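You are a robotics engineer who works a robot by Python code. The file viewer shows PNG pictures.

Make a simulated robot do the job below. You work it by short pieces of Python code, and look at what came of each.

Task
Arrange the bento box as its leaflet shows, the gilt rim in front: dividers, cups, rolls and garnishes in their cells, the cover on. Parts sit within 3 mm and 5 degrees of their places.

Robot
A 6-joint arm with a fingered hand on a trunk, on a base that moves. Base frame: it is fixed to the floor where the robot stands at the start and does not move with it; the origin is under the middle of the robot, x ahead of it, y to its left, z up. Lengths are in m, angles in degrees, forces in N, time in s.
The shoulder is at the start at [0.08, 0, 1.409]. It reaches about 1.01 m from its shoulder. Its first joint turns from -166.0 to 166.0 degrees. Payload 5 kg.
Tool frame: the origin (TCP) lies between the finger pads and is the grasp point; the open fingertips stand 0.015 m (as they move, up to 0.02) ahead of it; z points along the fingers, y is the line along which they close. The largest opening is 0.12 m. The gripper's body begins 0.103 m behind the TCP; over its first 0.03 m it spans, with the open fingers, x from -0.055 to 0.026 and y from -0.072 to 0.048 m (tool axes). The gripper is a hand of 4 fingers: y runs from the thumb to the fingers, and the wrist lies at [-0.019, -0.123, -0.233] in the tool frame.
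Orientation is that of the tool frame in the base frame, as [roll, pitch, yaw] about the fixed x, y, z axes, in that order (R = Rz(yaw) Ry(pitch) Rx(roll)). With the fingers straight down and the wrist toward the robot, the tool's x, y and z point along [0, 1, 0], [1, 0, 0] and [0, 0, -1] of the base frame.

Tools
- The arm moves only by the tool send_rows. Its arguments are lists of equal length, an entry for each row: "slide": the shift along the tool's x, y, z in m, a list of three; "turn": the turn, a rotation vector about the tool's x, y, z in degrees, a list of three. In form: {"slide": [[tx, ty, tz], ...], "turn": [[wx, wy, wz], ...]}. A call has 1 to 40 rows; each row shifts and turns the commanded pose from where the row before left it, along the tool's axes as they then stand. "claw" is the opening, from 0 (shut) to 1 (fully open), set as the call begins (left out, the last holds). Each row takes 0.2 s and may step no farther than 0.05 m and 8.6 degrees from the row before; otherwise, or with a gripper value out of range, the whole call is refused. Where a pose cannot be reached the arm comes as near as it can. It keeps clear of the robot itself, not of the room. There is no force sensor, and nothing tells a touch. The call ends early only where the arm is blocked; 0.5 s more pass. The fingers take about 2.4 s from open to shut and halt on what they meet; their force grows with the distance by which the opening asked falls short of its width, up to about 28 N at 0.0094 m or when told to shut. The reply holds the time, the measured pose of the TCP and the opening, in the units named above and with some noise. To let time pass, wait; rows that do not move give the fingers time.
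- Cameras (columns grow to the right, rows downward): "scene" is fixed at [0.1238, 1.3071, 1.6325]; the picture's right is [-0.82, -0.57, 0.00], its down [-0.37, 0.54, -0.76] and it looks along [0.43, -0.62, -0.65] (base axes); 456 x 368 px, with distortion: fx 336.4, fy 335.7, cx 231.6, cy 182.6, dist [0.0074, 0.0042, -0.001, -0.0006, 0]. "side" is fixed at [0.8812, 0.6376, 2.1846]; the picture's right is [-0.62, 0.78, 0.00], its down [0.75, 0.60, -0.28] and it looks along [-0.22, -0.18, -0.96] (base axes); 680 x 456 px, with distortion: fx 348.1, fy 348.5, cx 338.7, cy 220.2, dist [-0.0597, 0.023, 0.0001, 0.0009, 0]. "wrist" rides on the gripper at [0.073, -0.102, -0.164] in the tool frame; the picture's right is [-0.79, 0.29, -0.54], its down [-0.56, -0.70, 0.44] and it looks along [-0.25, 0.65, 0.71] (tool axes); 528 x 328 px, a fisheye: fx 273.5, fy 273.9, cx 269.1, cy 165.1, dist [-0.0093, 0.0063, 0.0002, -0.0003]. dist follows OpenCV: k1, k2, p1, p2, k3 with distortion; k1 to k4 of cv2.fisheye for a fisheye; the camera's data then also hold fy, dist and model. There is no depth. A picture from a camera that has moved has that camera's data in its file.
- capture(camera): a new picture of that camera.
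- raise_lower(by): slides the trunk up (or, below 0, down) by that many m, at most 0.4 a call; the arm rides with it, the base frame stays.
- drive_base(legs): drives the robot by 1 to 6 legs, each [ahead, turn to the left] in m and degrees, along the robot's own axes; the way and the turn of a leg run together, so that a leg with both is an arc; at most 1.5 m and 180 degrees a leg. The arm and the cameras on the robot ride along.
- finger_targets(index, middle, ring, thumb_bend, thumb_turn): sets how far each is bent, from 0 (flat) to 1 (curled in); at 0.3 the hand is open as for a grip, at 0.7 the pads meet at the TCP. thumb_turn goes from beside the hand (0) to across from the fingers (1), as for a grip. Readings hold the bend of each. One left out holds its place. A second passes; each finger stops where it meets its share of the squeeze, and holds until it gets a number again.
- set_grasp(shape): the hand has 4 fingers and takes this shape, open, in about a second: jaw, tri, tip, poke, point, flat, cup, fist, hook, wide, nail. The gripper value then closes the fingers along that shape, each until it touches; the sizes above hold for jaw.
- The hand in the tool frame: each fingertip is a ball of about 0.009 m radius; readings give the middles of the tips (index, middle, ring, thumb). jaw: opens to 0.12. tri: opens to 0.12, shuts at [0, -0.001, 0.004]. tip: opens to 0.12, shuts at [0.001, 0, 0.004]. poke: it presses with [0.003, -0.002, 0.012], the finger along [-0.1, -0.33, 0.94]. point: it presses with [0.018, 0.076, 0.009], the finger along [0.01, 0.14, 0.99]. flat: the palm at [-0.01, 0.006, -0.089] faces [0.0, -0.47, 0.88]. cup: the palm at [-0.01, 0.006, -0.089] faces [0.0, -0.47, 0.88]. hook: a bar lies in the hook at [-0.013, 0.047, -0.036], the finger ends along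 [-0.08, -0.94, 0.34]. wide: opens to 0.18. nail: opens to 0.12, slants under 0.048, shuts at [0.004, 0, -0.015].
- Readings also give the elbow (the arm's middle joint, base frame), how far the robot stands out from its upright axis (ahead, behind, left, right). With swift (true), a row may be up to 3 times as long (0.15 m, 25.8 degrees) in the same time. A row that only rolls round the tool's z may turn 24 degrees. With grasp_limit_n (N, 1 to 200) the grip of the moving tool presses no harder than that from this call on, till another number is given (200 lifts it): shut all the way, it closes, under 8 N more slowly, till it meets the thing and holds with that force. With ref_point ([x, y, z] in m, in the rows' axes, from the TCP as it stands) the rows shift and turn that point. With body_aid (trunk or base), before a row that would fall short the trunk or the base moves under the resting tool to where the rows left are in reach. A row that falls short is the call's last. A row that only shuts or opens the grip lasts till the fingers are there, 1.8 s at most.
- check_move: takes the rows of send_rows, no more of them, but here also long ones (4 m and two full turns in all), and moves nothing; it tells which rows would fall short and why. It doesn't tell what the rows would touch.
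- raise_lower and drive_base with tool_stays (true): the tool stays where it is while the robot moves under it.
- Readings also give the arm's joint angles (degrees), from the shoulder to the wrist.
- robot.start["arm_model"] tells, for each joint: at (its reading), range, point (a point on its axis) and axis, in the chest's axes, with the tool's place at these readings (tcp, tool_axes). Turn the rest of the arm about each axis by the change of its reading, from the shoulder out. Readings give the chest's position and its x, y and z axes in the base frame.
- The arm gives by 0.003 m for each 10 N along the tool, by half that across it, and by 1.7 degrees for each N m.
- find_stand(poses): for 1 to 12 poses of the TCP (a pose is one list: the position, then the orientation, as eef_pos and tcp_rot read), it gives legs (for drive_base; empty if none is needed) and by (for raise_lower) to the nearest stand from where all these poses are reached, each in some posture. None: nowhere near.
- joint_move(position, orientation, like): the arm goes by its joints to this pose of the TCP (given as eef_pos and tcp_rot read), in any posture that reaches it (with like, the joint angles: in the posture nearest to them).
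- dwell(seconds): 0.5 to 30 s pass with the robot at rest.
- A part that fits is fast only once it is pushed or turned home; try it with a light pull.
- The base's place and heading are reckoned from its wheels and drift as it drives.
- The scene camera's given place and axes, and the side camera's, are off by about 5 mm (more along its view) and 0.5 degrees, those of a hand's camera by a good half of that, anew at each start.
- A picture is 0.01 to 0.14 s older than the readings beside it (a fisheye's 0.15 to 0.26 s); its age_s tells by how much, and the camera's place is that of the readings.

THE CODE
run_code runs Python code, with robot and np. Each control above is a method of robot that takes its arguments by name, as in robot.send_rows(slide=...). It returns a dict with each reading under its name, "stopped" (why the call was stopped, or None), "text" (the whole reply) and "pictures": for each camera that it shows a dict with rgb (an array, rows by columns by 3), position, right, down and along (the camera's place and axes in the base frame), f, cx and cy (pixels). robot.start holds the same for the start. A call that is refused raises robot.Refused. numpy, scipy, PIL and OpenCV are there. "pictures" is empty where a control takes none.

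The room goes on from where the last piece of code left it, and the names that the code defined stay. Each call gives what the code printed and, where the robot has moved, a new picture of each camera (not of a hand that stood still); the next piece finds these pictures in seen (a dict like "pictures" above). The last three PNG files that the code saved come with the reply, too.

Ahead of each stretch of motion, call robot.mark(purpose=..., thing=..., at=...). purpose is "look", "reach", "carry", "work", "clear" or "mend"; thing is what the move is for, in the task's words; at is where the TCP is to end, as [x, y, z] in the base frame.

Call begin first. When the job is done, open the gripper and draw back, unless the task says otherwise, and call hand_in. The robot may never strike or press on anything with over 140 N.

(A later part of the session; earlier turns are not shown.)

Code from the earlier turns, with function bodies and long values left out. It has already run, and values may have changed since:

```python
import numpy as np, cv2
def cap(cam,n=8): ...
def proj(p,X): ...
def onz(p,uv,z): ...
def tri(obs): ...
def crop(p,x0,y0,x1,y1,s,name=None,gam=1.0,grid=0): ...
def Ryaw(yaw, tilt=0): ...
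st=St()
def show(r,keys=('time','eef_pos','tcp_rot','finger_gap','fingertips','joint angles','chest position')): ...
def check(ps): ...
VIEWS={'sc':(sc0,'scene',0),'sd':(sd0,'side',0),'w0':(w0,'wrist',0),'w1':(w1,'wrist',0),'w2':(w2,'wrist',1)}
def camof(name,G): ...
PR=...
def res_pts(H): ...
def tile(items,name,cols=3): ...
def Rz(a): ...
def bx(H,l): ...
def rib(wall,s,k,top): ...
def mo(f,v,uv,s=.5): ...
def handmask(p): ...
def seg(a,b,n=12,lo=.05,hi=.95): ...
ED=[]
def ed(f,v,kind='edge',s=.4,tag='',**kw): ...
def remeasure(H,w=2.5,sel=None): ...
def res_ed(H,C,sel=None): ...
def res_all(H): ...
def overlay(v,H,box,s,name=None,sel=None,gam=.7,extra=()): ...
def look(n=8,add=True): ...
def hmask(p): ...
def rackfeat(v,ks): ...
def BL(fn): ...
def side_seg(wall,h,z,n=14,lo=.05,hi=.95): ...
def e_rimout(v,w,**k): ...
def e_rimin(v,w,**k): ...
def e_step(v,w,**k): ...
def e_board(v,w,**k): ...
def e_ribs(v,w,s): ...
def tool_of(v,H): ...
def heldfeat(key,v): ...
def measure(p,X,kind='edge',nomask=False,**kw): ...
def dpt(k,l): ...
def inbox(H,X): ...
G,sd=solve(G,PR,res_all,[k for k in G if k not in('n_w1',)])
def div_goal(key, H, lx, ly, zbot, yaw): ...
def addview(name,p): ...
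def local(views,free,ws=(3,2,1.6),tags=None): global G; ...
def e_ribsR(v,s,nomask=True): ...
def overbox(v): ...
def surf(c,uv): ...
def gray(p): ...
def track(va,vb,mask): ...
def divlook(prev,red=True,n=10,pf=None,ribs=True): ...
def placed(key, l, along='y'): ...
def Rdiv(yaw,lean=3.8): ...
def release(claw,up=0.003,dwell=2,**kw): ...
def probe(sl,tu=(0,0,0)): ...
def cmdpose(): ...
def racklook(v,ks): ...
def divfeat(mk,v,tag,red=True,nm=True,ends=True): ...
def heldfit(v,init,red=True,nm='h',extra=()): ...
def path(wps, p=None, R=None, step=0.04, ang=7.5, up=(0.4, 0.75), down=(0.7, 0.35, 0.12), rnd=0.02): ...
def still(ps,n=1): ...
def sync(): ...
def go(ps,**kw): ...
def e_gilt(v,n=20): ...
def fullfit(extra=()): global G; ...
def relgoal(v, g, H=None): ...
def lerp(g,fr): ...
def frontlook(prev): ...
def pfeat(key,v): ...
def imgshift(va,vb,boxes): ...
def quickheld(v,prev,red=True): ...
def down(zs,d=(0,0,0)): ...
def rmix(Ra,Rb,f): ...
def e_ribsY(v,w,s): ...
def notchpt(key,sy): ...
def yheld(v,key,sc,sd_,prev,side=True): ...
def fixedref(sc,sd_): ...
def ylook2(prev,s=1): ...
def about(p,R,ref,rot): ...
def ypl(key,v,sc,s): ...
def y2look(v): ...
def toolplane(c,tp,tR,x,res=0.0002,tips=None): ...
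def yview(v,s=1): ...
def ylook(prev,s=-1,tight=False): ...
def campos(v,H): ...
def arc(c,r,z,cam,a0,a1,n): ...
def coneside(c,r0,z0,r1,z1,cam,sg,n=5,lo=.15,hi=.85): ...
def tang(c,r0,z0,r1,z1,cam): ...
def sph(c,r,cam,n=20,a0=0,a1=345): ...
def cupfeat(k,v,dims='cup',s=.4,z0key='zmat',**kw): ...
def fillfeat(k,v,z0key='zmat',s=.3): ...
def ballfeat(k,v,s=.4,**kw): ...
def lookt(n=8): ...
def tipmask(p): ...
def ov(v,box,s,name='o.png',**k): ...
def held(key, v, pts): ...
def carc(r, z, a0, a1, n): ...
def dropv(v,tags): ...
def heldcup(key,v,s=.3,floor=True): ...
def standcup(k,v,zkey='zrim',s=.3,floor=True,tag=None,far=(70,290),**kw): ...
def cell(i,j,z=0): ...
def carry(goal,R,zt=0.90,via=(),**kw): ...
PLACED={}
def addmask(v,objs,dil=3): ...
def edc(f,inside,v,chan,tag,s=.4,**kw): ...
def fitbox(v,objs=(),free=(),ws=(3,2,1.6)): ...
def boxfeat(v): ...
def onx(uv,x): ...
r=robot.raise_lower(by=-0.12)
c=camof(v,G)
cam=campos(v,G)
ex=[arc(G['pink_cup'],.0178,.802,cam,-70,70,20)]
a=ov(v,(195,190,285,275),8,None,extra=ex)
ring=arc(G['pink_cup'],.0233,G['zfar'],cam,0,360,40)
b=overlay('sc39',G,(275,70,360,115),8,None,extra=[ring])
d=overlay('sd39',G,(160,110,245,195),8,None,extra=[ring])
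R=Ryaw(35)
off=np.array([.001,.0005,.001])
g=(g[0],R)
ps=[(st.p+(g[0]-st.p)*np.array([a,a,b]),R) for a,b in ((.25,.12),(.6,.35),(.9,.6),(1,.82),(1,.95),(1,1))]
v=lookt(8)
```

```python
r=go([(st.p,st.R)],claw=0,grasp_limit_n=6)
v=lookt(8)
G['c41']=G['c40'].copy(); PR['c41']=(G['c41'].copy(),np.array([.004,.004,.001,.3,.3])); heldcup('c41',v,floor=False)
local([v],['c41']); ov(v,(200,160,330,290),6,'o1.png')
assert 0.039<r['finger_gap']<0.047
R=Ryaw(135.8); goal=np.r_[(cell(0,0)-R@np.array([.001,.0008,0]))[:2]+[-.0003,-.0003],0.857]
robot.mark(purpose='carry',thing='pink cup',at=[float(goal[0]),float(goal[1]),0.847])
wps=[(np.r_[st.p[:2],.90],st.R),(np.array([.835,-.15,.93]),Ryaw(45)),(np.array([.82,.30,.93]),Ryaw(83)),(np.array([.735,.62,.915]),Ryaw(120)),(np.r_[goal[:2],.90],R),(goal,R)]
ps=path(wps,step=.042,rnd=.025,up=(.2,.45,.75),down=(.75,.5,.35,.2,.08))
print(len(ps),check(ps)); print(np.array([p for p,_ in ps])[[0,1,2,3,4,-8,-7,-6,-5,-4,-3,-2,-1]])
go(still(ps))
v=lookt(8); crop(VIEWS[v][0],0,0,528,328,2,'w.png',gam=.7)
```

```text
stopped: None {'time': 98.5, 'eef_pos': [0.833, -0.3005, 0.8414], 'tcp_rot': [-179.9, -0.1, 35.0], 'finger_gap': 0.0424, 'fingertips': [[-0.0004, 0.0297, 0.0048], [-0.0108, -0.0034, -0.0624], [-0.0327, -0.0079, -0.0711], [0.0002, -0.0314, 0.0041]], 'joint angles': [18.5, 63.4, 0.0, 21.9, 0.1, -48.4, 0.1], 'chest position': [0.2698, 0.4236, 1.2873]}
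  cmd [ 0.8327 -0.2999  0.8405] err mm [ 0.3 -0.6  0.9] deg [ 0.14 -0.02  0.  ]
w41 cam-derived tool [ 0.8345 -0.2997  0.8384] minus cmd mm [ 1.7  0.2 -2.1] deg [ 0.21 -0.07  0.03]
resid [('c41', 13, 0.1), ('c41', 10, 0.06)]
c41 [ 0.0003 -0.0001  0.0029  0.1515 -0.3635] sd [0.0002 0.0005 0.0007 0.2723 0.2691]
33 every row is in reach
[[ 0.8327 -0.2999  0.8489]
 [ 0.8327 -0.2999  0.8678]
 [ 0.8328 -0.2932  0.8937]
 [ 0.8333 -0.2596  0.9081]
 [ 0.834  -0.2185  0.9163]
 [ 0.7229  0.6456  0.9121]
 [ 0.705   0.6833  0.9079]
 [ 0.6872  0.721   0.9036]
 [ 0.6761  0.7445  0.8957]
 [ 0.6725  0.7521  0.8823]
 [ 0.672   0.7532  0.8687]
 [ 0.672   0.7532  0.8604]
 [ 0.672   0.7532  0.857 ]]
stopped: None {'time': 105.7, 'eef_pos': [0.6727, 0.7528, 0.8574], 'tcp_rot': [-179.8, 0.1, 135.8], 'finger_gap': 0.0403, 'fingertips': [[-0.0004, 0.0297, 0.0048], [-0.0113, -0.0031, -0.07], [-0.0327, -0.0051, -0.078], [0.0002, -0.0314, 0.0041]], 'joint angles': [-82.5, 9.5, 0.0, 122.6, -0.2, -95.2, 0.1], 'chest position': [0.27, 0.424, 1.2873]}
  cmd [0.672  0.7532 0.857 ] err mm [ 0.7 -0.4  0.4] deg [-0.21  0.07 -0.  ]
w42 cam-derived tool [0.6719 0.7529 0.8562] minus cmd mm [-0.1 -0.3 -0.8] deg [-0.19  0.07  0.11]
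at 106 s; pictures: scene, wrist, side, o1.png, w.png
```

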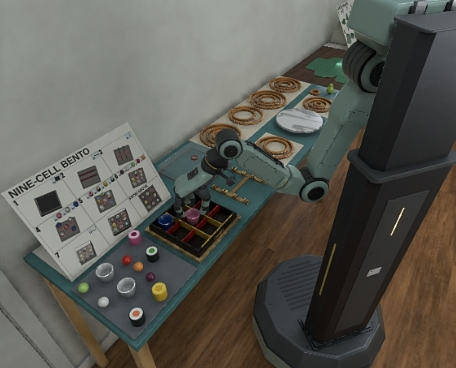

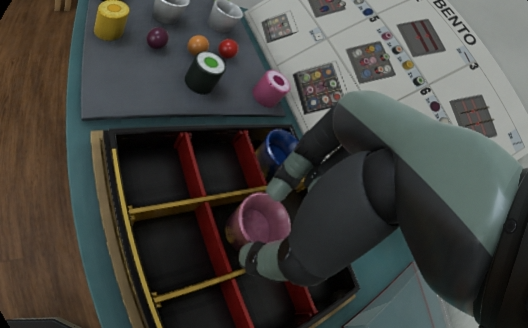

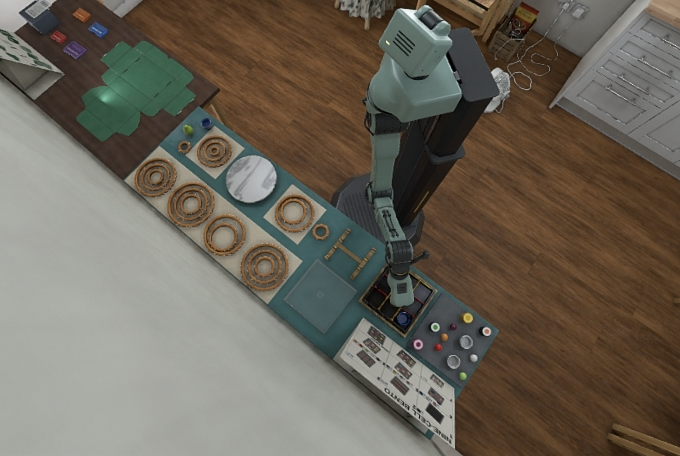

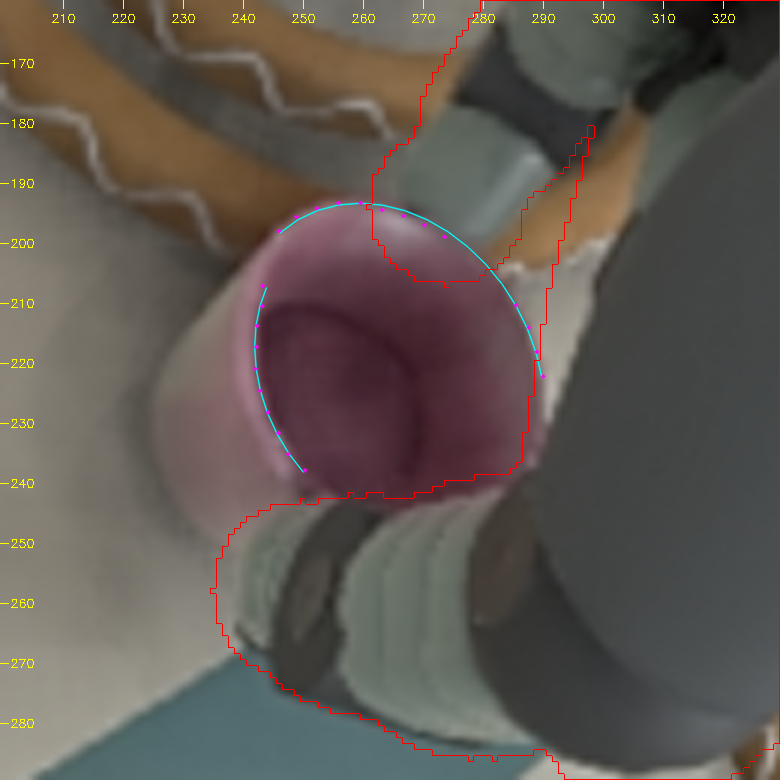

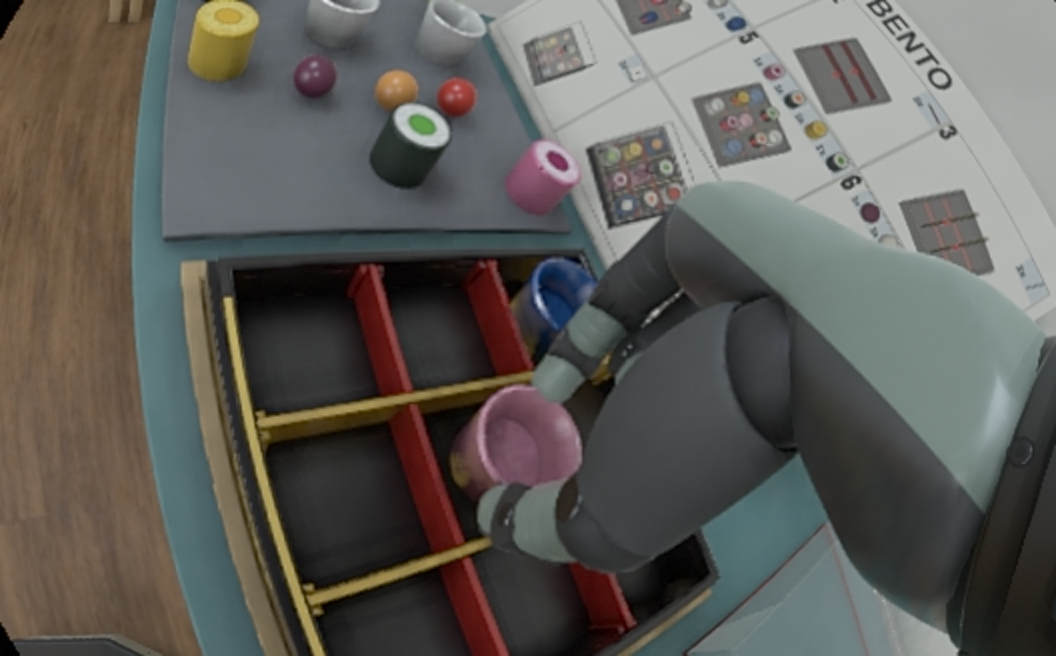

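```python
def boxfeat(v):
    cam=np.array(inbox(G,campos(v,G))).reshape(-1)
    for key,al,ch in (('pB','y',[1,-.4,-.4]),('pF','y',[1,-.4,-.4]),('pL','x',[.6,.6,-.9]),('pR','x',[.6,.6,-.9])):
        cu=(cam[0] if al=='y' else cam[1])-G[key][0]
        for a,b in ((-.86,-.45),(-.22,.22),(.45,.86)):
            sides=[-np.sign(cu)] if abs(cu)>.002 else [1,-1]
            for sg in sides:
                f=placed(key,seg([sg,a,1],[sg,b,1],6),al)
                edc(f,placed(key,seg([-sg,a,1],[-sg,b,1],6),al)(G),v,ch,key,mincon=8)
    e_gilt(v)
    hid=lambda c:c+(.0986-c)*(cam[2]-.8113)/(cam[2]-.8348)
    if hid(cam[1])<.109: e_board(v,'L')
    if hid(-cam[0])<.109: e_board(v,'F')
ONMAT={'green_roll','pink_roll','yellow_roll','salmon_roll','b_purple','b_orange','b_red'}
def matfeat(v,skip=()):
    c=camof(v,G); m=VIEWS[v][0]['mask']
    for k in ONMAT:
        if k in skip: continue
        X=G[k][:3] if k.startswith('b_') else np.r_[G[k],.841]; u=proj(c,X)[0]
        if 14<u[0]<510 and 14<u[1]<314 and not m[int(u[1]),int(u[0])]: (ballfeat if k.startswith('b_') else fillfeat)(k,v)
def summ(v):
    C={v:camof(v,G)}; sel=[e for e in ED if e['v']==v]; d={}
    for e,r in zip(sel,res_ed(G,C,sel)): d.setdefault(e['tag'],[]).extend(list(r*e['s']))
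    print({k:(len(x),round(float(np.sqrt(np.mean(np.square(x)))),2)) for k,x in d.items() if len(x)})
import io,contextlib
def quiet(f,*a,**k):
    with contextlib.redirect_stdout(io.StringIO()): return f(*a,**k)
def cupcheck(v,prev,ij,floor=True,zs=.0007):
    key='c'+v[1:]; G[key]=G[prev].copy(); PR[key]=(G[key].copy(),np.array([.003,.003,zs,1.5,1.5])); heldcup(key,v,floor=floor)
    tp,tR=tool_of(v,G); rc=tp+tR@G[key][:3]
    addmask(v,list(PLACED.values())+[(rc[:2],.019,rc[2]-.037,.024,rc[2])]); matfeat(v); boxfeat(v)
    quiet(local,[v],['n_'+v,key]); summ(v)
    tp,tR=tool_of(v,G); rc=tp+tR@G[key][:3]; b=inbox(G,rc)
    err=(b[:2]-np.array(ij)*0.0623); print('n',G['n_'+v],'\ntool',tp,'cmd',st.p,'in hand',G[key],'\nrim in box',b,'err mm',err*1000); return err,rc
err,rc=cupcheck('w42','c41',(0,0))
ov('w42',(80,110,380,328),4)
```

```text
{'c42': (34, 0.61), 'green_roll': (14, 0.21), 'b_orange': (20, 0.55), 'b_purple': (20, 0.26), 'b_red': (18, 0.36), 'pink_roll': (14, 0.11), 'pB': (4, 0.34), 'pF': (17, 0.2), 'pL': (12, 0.33), 'pR': (6, 0.37), 'gilt': (32, 0.15), 'boardF': (10, 0.53)}
n [0.0018 0.0001 0.0006 0.0069 0.0196 0.1327] 
tool [0.6737 0.7531 0.8567] cmd [0.672  0.7532 0.857 ] in hand [ 0.0007  0.0005  0.0031 -1.2541 -0.4522] 
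rim in box [ 0.0014 -0.0009  0.8536] err mm [ 1.4438 -0.9091]
at 106 s; pictures: o.png
```

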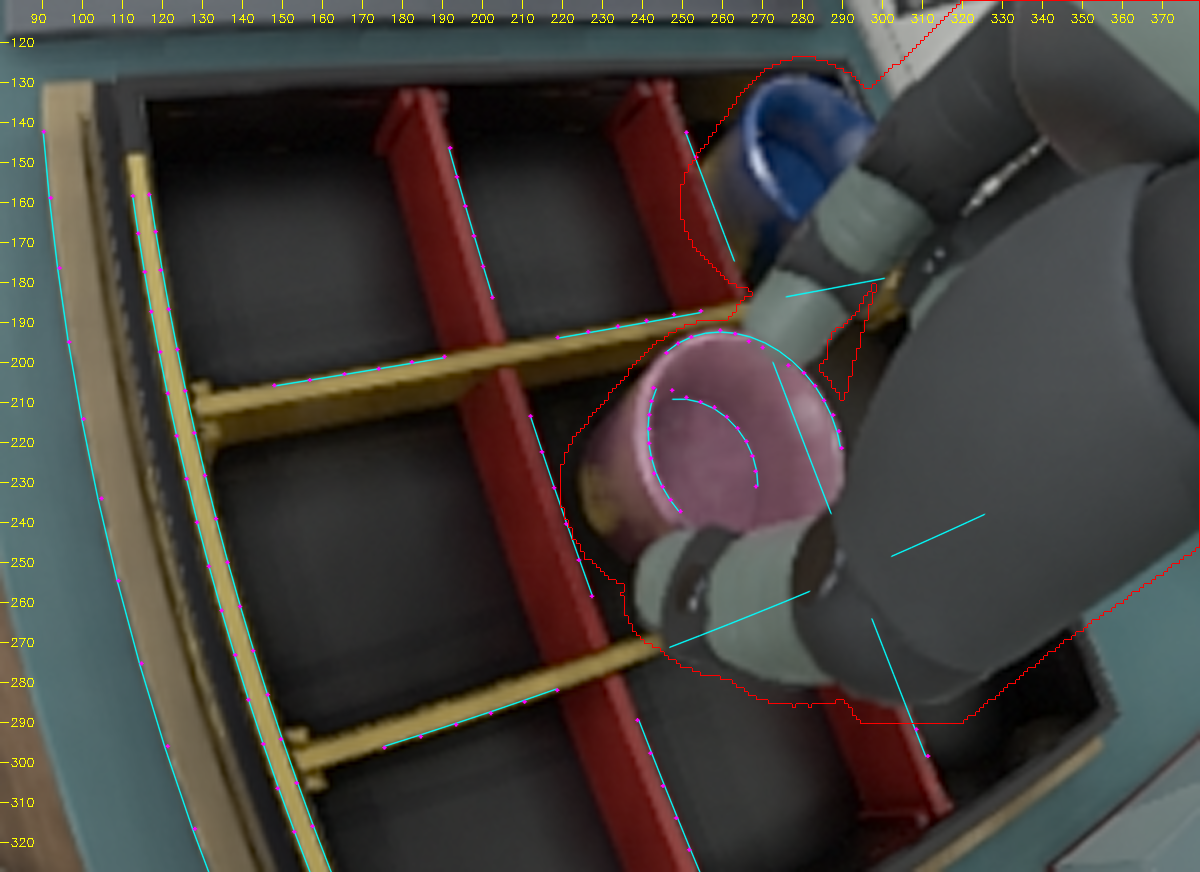

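```python
def setdown(dxy,z):
    dz=st.p[2]-z; d=np.r_[dxy,0]
    ps=[(st.p+d*a+[0,0,-dz*b],st.R) for a,b in ((.7,.33),(1,.72),(1,1))]
    return go(still(ps))
setdown([-.0012,.0009],0.8478)
v=lookt(8); err,rc=cupcheck(v,'c42',(0,0),floor=False)
ov(v,(180,110,340,300),5)
```

```text
stopped: None {'time': 106.8, 'eef_pos': [0.6701, 0.7545, 0.85], 'tcp_rot': [-179.9, 0.1, 135.8], 'finger_gap': 0.0403, 'fingertips': [[-0.0004, 0.0297, 0.0048], [-0.0113, -0.0031, -0.07], [-0.0327, -0.0051, -0.078], [0.0002, -0.0314, 0.0041]], 'joint angles': [-82.8, 8.8, 0.0, 121.8, -0.4, -93.7, 0.3], 'chest position': [0.2698, 0.4238, 1.2873]}
  cmd [0.6708 0.7541 0.8478] err mm [-0.7  0.4  2.2] deg [-0.14 -0.   -0.  ]
w43 cam-derived tool [0.671  0.7537 0.8485] minus cmd mm [ 0.3 -0.4  0.7] deg [-0.22  0.03  0.13]
{'c43': (24, 0.2), 'green_roll': (14, 0.22), 'b_orange': (20, 0.61), 'b_purple': (20, 0.41), 'b_red': (18, 0.24), 'pink_roll': (14, 0.18), 'pB': (3, 0.47), 'pF': (14, 0.17), 'pL': (12, 0.25), 'pR': (6, 0.33), 'gilt': (32, 0.14), 'boardF': (10, 0.5)}
n [ 0.0014  0.0009  0.0002  0.0799 -0.0339  0.1007] 
tool [0.6724 0.7545 0.8486] cmd [0.6708 0.7541 0.8478] in hand [ 0.0006  0.001   0.0029 -1.3374 -0.8937] 
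rim in box [0.0006 0.0009 0.8458] err mm [0.5741 0.9206]
at 107 s; pictures: scene, wrist, side, o.png
```

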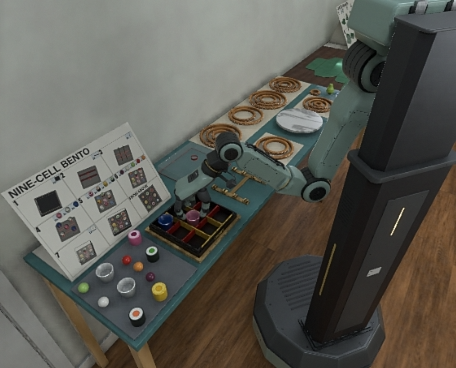

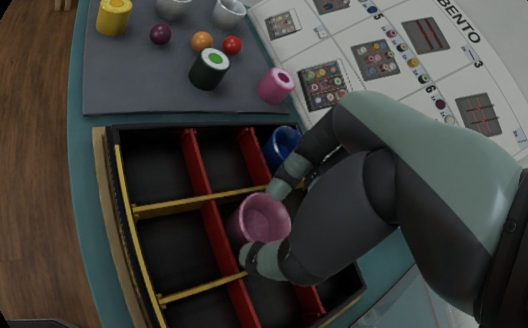

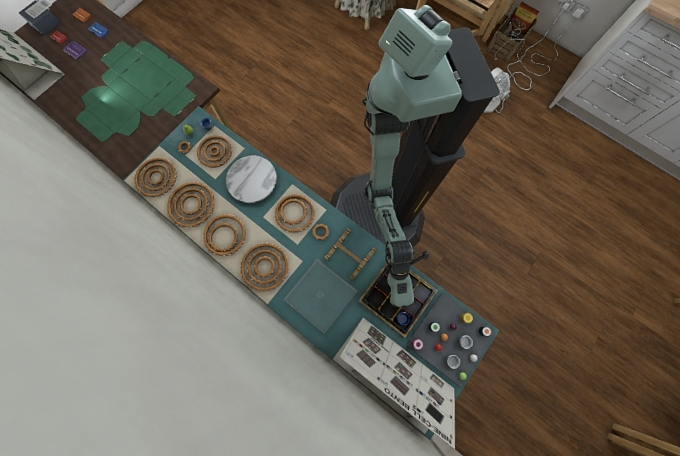

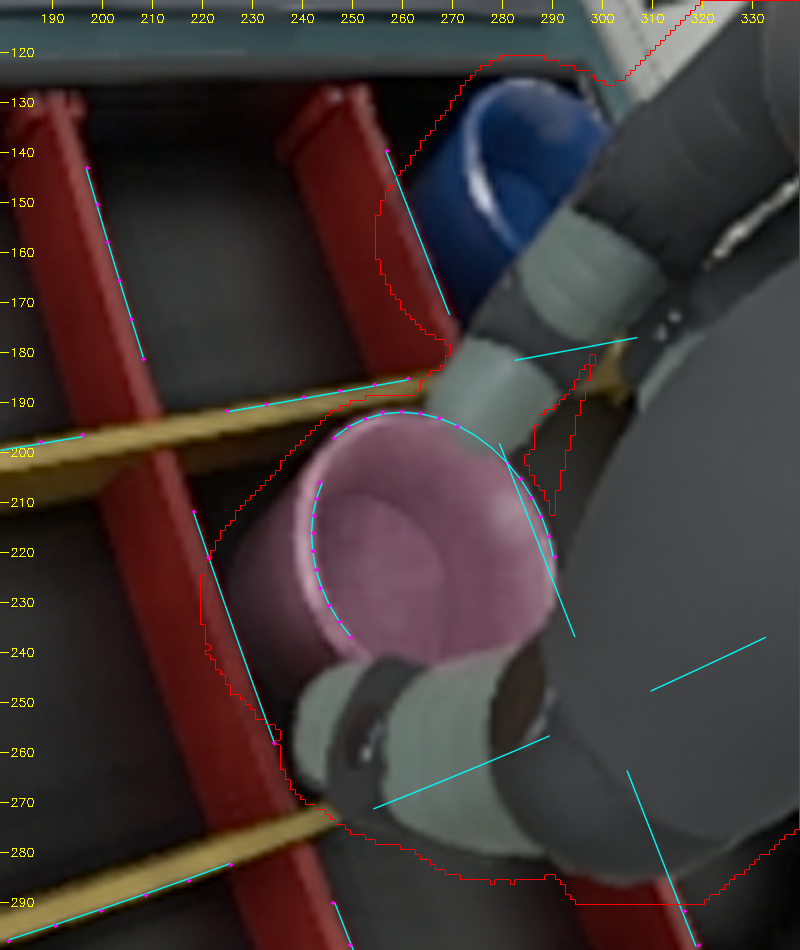

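```python
def release(thing,claw,rise=(0,.002,.01,.025,.043)):
    robot.mark(purpose='clear',thing=thing,at=[float(st.p[0]),float(st.p[1]),float(st.p[2]+rise[-1])])
    return go(down([-z for z in rise]),claw=claw)
release('pink cup',0.46)
PLACED['pink_cup']=(cell(0,0)[:2],.018,.809,.0235,.846)
v=lookt(8); crop(VIEWS[v][0],80,100,380,328,3,'w1.png',gam=.7)
robot.mark(purpose='reach',thing='second blue cup',at=[0.602,-0.369,0.841])
wps=[(np.array([.72,.64,.925]),Ryaw(122)),(np.array([.80,.33,.935]),Ryaw(85)),(np.array([.77,-.02,.94]),Ryaw(50)),(np.array([.63,-.32,.93]),Ryaw(24)),(np.array([.602,-.368,.90]),Ryaw(20))]
ps=path(wps,step=.046,rnd=.06,up=(.3,.6,.85),down=(.8,.55,.3,.12))
print(len(ps),check(ps))
go(still(ps),claw=0.55)
v=lookt(8); crop(VIEWS[v][0],0,0,528,328,2,'w.png',gam=.8,grid=20)
```

```text
stopped: None {'time': 109.3, 'eef_pos': [0.672, 0.7571, 0.8923], 'tcp_rot': [-179.8, 0.1, 135.8], 'finger_gap': 0.0558, 'fingertips': [[-0.0002, 0.0371, 0.0053], [-0.0114, -0.0035, -0.0556], [-0.033, -0.0093, -0.0659], [0.0014, -0.0378, 0.0049]], 'joint angles': [-82.9, 12.9, 0.0, 124.8, -0.5, -100.8, 0.4], 'chest position': [0.2699, 0.4239, 1.2872]}
  cmd [0.6708 0.7541 0.8908] err mm [1.2 3.  1.5] deg [-0.21  0.07 -0.  ]
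w44 cam-derived tool [0.6718 0.7569 0.89  ] minus cmd mm [ 1.1  2.9 -0.8] deg [-0.21  0.1   0.1 ]
30 every row is in reach
stopped: None {'time': 115.7, 'eef_pos': [0.603, -0.3685, 0.9011], 'tcp_rot': [-179.6, -0.2, 20.0], 'finger_gap': 0.0645, 'fingertips': [[-0.0004, 0.0418, 0.0051], [-0.0114, -0.0035, -0.0556], [-0.033, -0.0093, -0.0659], [-0.0004, -0.0428, 0.0042]], 'joint angles': [35.5, 49.9, 0.0, 59.7, 1.5, -73.0, -1.9], 'chest position': [0.2697, 0.4235, 1.2873]}
  cmd [ 0.602 -0.368  0.9  ] err mm [ 1.  -0.5  1.1] deg [ 0.44 -0.05  0.  ]
w45 cam-derived tool [ 0.6029 -0.3675  0.8966] minus cmd mm [ 0.9  0.5 -3.4] deg [ 0.43 -0.16  0.13]
at 116 s; pictures: scene, wrist, side, w1.png, w.png
```

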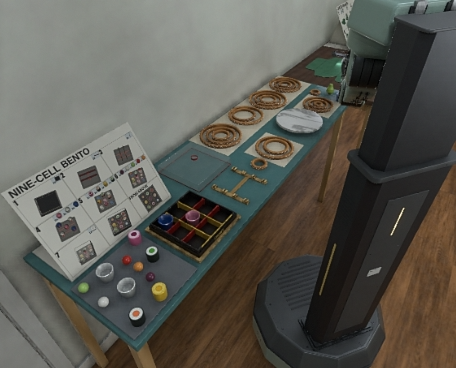

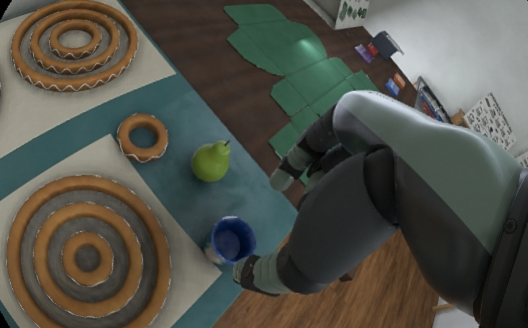

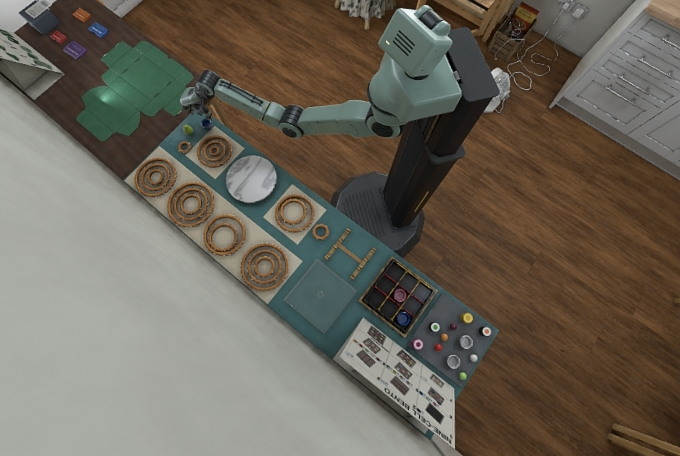

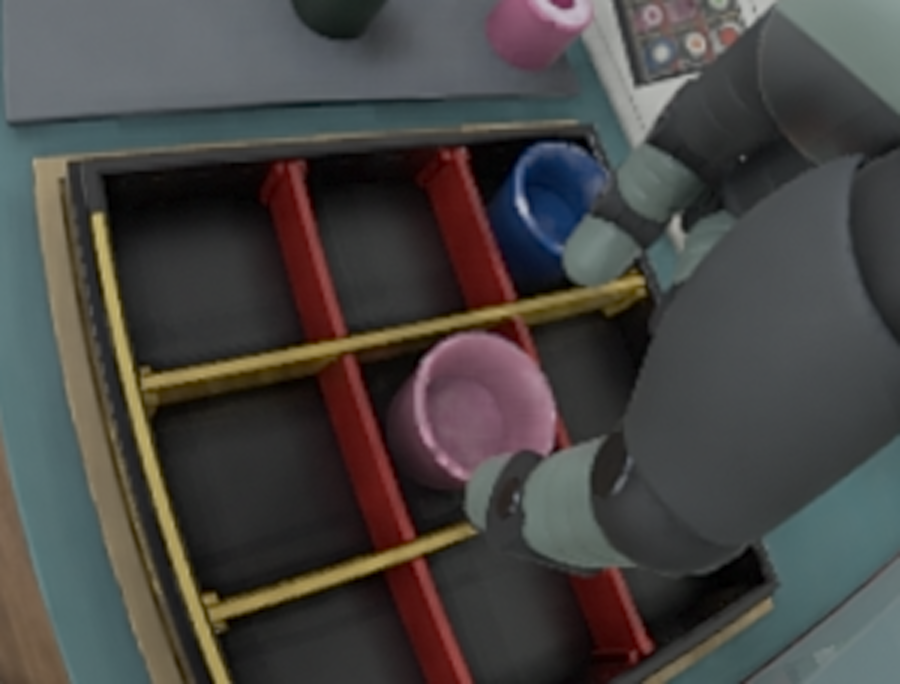

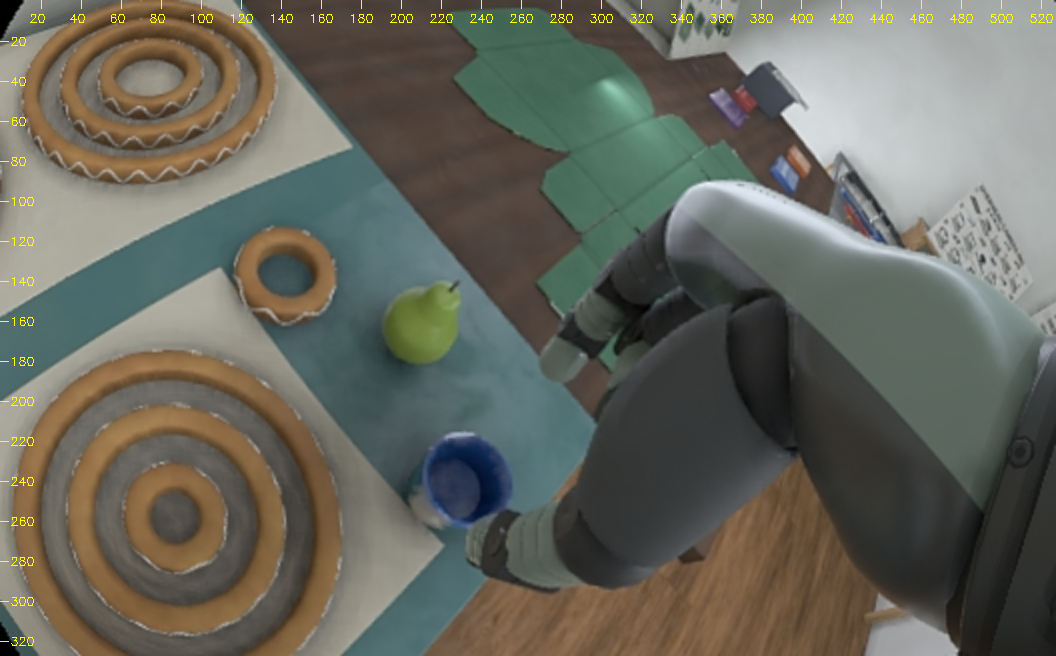

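```python
v='w45'; c=camof(v,G)
G['zfar2']=0.8385; PR['zfar2']=(0.8385,.002)
G['blue2']=onz(c,(233.5,238.5),.8385)[0][:2]; print(G['blue2'])
standcup('blue2',v,'zfar2',far=(70,270))
local([v],['blue2','zfar2'],tags=['blue2'])
cam=campos(v,G)
a=ov(v,(190,200,280,285),7,None,extra=[arc(G['blue2'],.0178,.802,cam,-70,70,20)])
print('pear',onz(c,(210,163),.82))
v='w44'; PR['n_'+v]=(np.zeros(6),np.array([.002]*3+[.15]*3))
addmask(v,list(PLACED.values())); matfeat(v); boxfeat(v); quiet(local,[v],['n_'+v]); summ(v)
G['P_pink']=cell(0,0)[:2].copy()
standcup('P_pink',v,'zbox',nomask=True,far=(75,235))
cam44=campos(v,G)
ed(lambda H:arc(H['P_blue1'],H['cupm'][0],H['zbox'],cam44,205,285,10),v,tag='P_blue1',s=.3,w=2.,nomask=True)
ed(lambda H:arc(H['P_blue1'],H['cupm'][1],H['zbox'],cam44,-45,15,7),v,tag='P_blue1',s=.3,w=1.4,nomask=True)
local(['w38',v],['P_pink','P_blue1','zbox'],tags=['P_pink','P_blue1'])
for k in ('P_pink','P_blue1'): print(k,inbox(G,np.r_[G[k],G['zbox']]))
b=ov(v,(200,135,310,270),6,None); tile([a,b],'o.png',2)
```

```text
[ 0.6032 -0.3666]
resid [('blue2', 15, -0.26), ('blue2', 9, 0.1), ('blue2', 8, 0.66)]
blue2 [ 0.6013 -0.3681] sd [0.0002 0.0004]
zfar2 0.8343 sd 0.0007
pear [[ 0.676  -0.4145  0.82  ]]
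{'yellow_roll': (14, 0.46), 'green_roll': (14, 0.24), 'b_orange': (18, 0.23), 'b_purple': (20, 0.33), 'b_red': (20, 0.37), 'pink_roll': (14, 0.19), 'pB': (5, 0.25), 'pF': (14, 0.14), 'pL': (14, 0.31), 'pR': (7, 0.46), 'gilt': (32, 0.15), 'boardF': (10, 0.38)}
resid [('P_blue1', 17, 0.21), ('P_blue1', 9, 0.15), ('P_blue1', 8, -0.07), ('P_pink', 20, 0.03), ('P_pink', 8, -0.04), ('P_pink', 7, -0.23), ('P_blue1', 10, -0.08), ('P_blue1', 7, 0.21)]
P_pink [0.672  0.7551] sd [0.0002 0.0001]
P_blue1 [0.7324 0.8173] sd [0.0002 0.0001]
zbox 0.8471 sd 0.0003
P_pink [-0.0001  0.0004  0.8471]
P_blue1 [0.0611 0.0617 0.8471]
at 116 s; pictures: o.png
```

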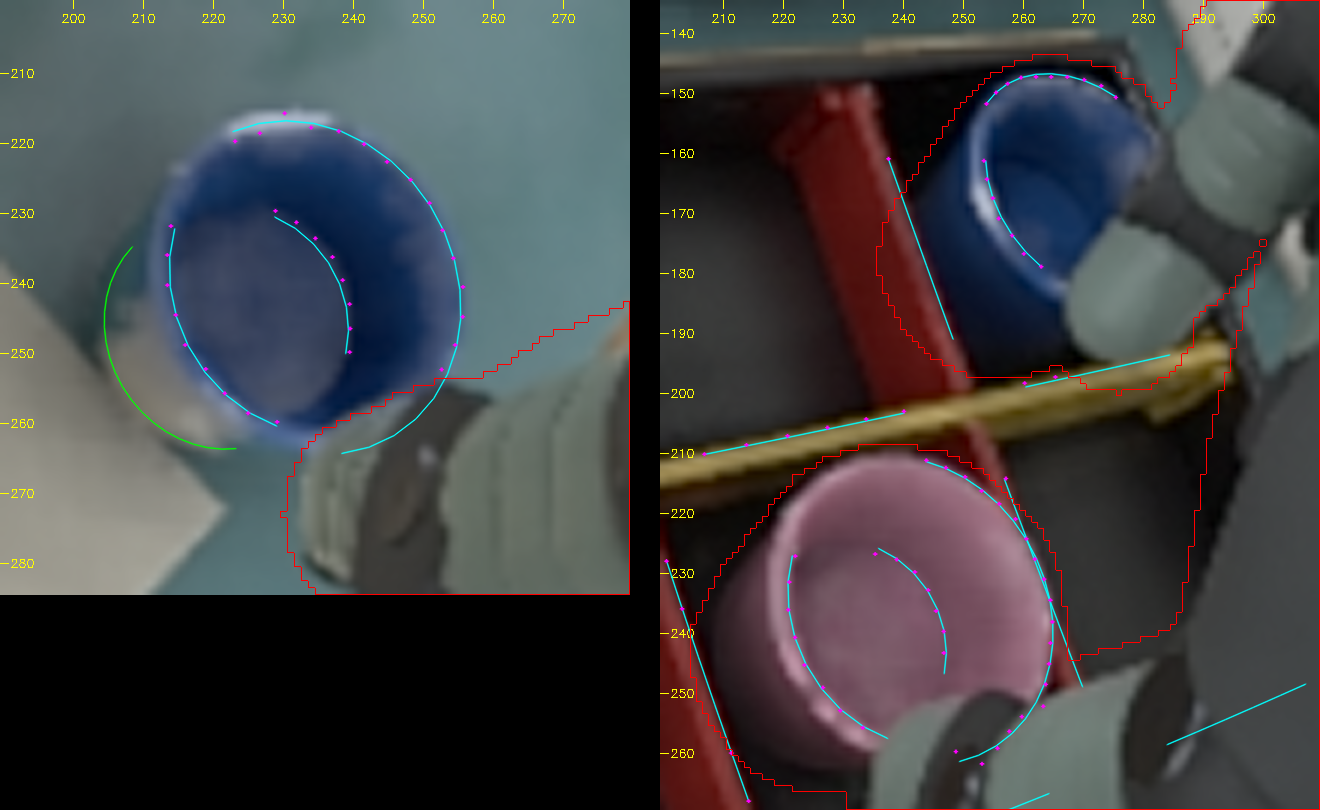

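```python
g=(np.array([0.6000,-0.368,0.8398]),Ryaw(20))
go(lerp(g,[.12,.35,.6,.82,.95,1.0]))
r=go([g],claw=0,grasp_limit_n=6)
v=lookt(8); print(v)
G['c46']=np.array([.001,.0005,.0015,0,0]); PR['c46']=(G['c46'].copy(),np.array([.004,.004,.001,.3,.3])); heldcup('c46',v)
local([v],['c46']); ov(v,(200,160,330,290),6,'o1.png')
```

```text
stopped: None {'time': 117.2, 'eef_pos': [0.5998, -0.3679, 0.8379], 'tcp_rot': [-179.7, -0.1, 20.2], 'finger_gap': 0.0645, 'fingertips': [[-0.0004, 0.0418, 0.0051], [-0.0114, -0.0035, -0.0556], [-0.033, -0.0093, -0.0659], [-0.0004, -0.0428, 0.0042]], 'joint angles': [35.7, 47.6, 0.0, 53.9, 1.7, -64.8, -2.5], 'chest position': [0.2698, 0.4235, 1.2873]}
  cmd [ 0.6    -0.368   0.8398] err mm [-0.2  0.1 -1.9] deg [0.32 0.01 0.2 ]
stopped: None {'time': 118.9, 'eef_pos': [0.5999, -0.3679, 0.8379], 'tcp_rot': [-179.7, -0.1, 20.2], 'finger_gap': 0.0439, 'fingertips': [[0.0014, 0.0294, 0.0046], [-0.0114, -0.0043, -0.061], [-0.0329, -0.008, -0.0709], [0.0, -0.0317, 0.0029]], 'joint angles': [35.7, 47.6, 0.0, 53.9, 1.7, -64.8, -2.4], 'chest position': [0.2697, 0.4235, 1.2873]}
  cmd [ 0.6    -0.368   0.8398] err mm [-0.1  0.1 -1.9] deg [0.32 0.01 0.2 ]
w46 cam-derived tool [ 0.6013 -0.3687  0.8382] minus cmd mm [ 1.3 -0.7 -1.6] deg [ 0.2  -0.05  0.23]
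w46
resid [('c46', 16, 0.26), ('c46', 10, -0.07), ('c46', 10, -0.61)]
c46 [ 0.0007  0.0007  0.0021 -0.3682 -0.6183] sd [0.0002 0.0004 0.0006 0.2289 0.251 ]
at 119 s; pictures: scene, wrist, side, o1.png
```

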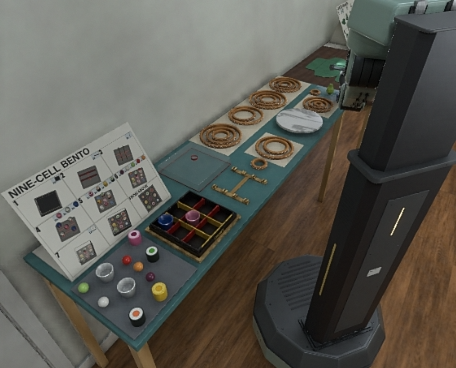

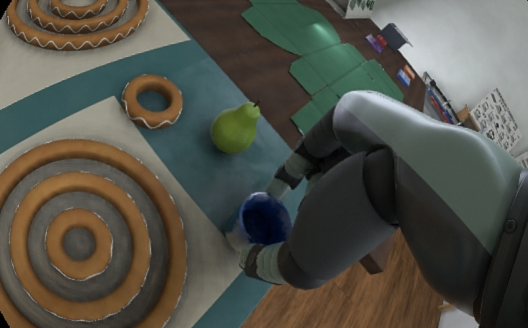

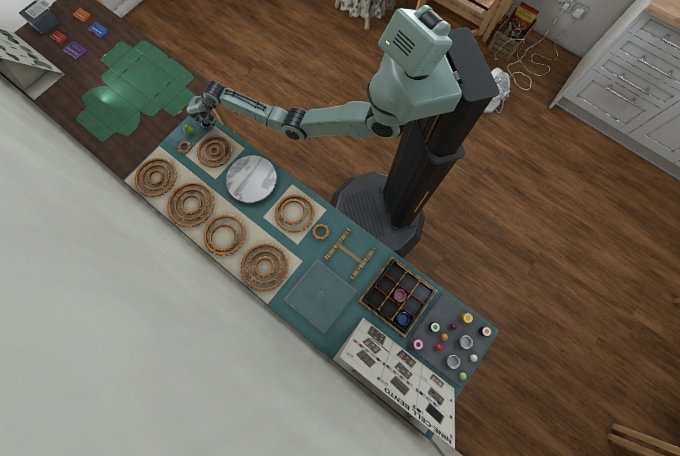

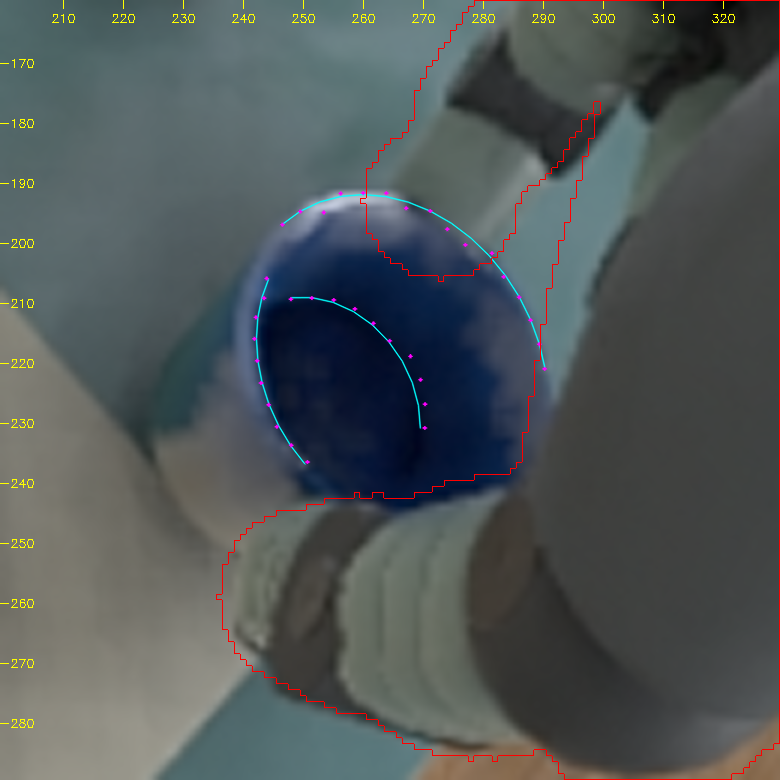

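```python
print('cake stand',tri([(camof('sc39',G),np.array([299.5,121.])),(camof('sd39',G),np.array([251.3,179.]))]))
R=Ryaw(135.8); goal=np.r_[cell(-1,-1)[:2]+[-.0012,-.0008],0.856]
robot.mark(purpose='carry',thing='second blue cup',at=[float(goal[0]),float(goal[1]),0.847])
wps=[(np.r_[st.p[:2],.91],st.R),(np.array([.65,-.28,.945]),Ryaw(26)),(np.array([.77,-.02,.95]),Ryaw(52)),(np.array([.79,.32,.93]),Ryaw(85)),(np.array([.70,.57,.91]),Ryaw(119)),(np.r_[goal[:2],.90],R),(goal,R)]
ps=path(wps,step=.042,rnd=.025,up=(.2,.45,.75),down=(.75,.5,.35,.2,.08))
print(len(ps),check(ps)); print(np.array([p for p,_ in ps])[[0,1,2,3,4,-8,-7,-6,-5,-4,-3,-2,-1]])
go(still(ps))
v=lookt(8); err,rc=cupcheck(v,'c46',(-1,-1)); ov(v,(80,60,380,328),4)
```

```text
cake stand (array([ 0.6717, -0.0223,  0.8155]), [array([-0.6,  0.2]), array([ 0. , -0.7])])
35 every row is in reach
[[ 0.6    -0.368   0.8482]
 [ 0.6    -0.368   0.867 ]
 [ 0.6012 -0.3658  0.8966]
 [ 0.6141 -0.3432  0.9199]
 [ 0.6336 -0.3088  0.9335]
 [ 0.6803  0.5962  0.9078]
 [ 0.6552  0.6296  0.9051]
 [ 0.6301  0.6629  0.9023]
 [ 0.6147  0.6834  0.8949]
 [ 0.6099  0.6897  0.8814]
 [ 0.6093  0.6906  0.8677]
 [ 0.6093  0.6906  0.8593]
 [ 0.6093  0.6906  0.856 ]]
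stopped: None {'time': 126.4, 'eef_pos': [0.6068, 0.6895, 0.8542], 'tcp_rot': [-179.7, 0.1, 135.8], 'finger_gap': 0.0435, 'fingertips': [[0.0014, 0.0294, 0.0046], [-0.0112, -0.0031, -0.0692], [-0.0324, -0.0053, -0.0779], [-0.0003, -0.0309, 0.0036]], 'joint angles': [-83.1, -2.4, 0.0, 136.3, -0.7, -97.1, 0.7], 'chest position': [0.2699, 0.4239, 1.2873]}
  cmd [0.6093 0.6906 0.856 ] err mm [-2.5 -1.1 -1.8] deg [-0.28  0.14 -0.  ]
w47 cam-derived tool [0.6084 0.69   0.8525] minus cmd mm [-0.9 -0.5 -3.5] deg [-0.18  0.01 -0.03]
{'c47': (33, 0.61), 'green_roll': (14, 0.17), 'b_orange': (20, 0.56), 'b_red': (20, 0.42), 'pink_roll': (14, 0.19), 'pB': (2, 0.24), 'pF': (8, 0.12), 'pL': (9, 0.19), 'pR': (6, 0.23), 'gilt': (37, 0.3), 'boardF': (14, 0.52)}
n [ 0.0005 -0.0002  0.0008 -0.0793 -0.0009 -0.0275] 
tool [0.609  0.6898 0.8533] cmd [0.6093 0.6906 0.856 ] in hand [ 0.0015  0.0007  0.0013 -0.5949 -1.205 ] 
rim in box [-0.0646 -0.0624  0.852 ] err mm [-2.3086 -0.1319]
at 126 s; pictures: scene, wrist, side, o.png
```

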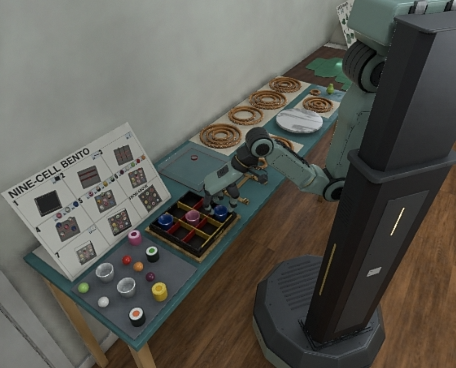

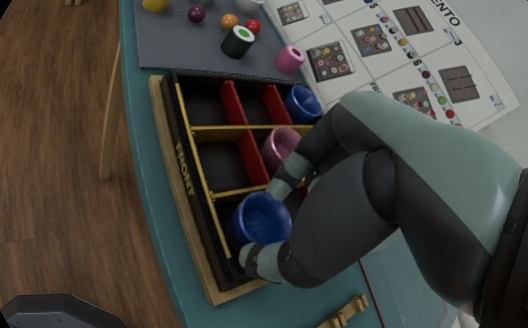

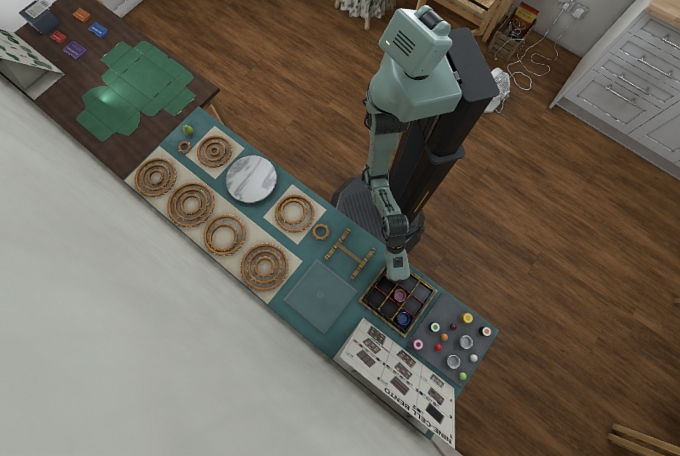

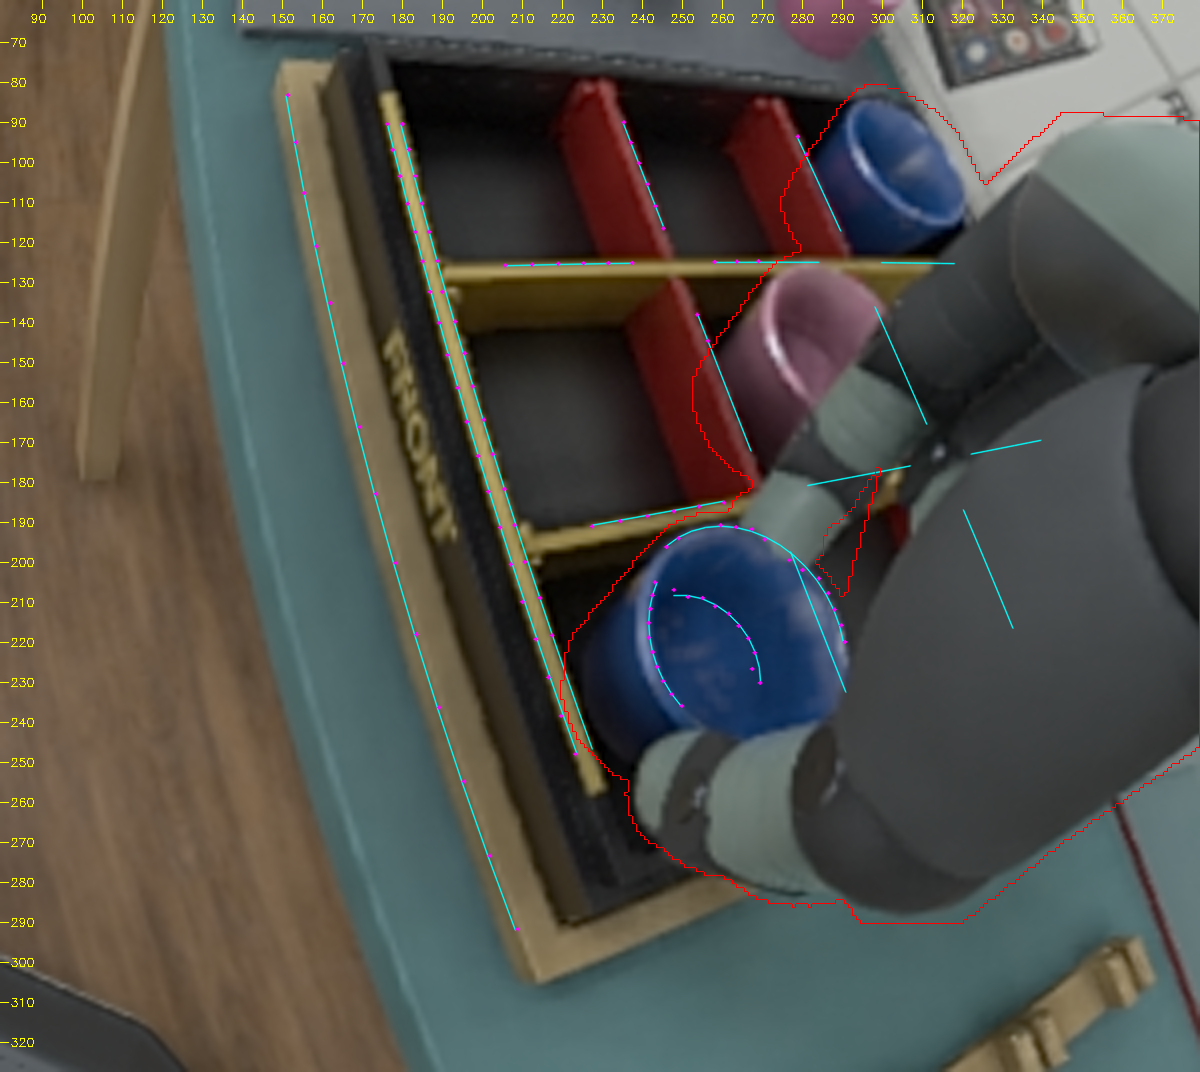

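```python
setdown([.0023,.0002],0.8488)
v=lookt(8); err,rc=cupcheck(v,'c47',(-1,-1))
ov(v,(180,110,340,300),5)
```

```text
stopped: None {'time': 127.3, 'eef_pos': [0.6095, 0.6904, 0.8469], 'tcp_rot': [-179.7, 0.1, 135.8], 'finger_gap': 0.0435, 'fingertips': [[0.0014, 0.0294, 0.0046], [-0.0112, -0.0031, -0.0692], [-0.0324, -0.0053, -0.0779], [-0.0003, -0.0309, 0.0036]], 'joint angles': [-82.9, -2.8, 0.0, 135.4, -0.6, -95.8, 0.5], 'chest position': [0.2699, 0.4239, 1.2873]}
  cmd [0.6116 0.6908 0.8488] err mm [-2.1 -0.4 -1.9] deg [-0.28  0.14 -0.  ]
w48 cam-derived tool [0.6092 0.6897 0.8465] minus cmd mm [-2.4 -1.1 -2.3] deg [-0.2   0.04 -0.04]
{'c48': (35, 0.51), 'green_roll': (14, 0.17), 'b_orange': (20, 0.69), 'b_red': (20, 0.56), 'pink_roll': (14, 0.18), 'pB': (2, 0.38), 'pF': (8, 0.18), 'pL': (10, 0.26), 'pR': (6, 0.36), 'gilt': (36, 0.28), 'boardF': (13, 0.44)}
n [ 0.0018  0.0004  0.0005 -0.1689 -0.0075 -0.0871] 
tool [0.6109 0.6901 0.8471] cmd [0.6116 0.6908 0.8488] in hand [ 0.0017  0.0004  0.0008 -0.5393 -1.3353] 
rim in box [-0.063  -0.0623  0.8462] err mm [-0.6993 -0.0208]
at 127 s; pictures: scene, wrist, side, o.png
```

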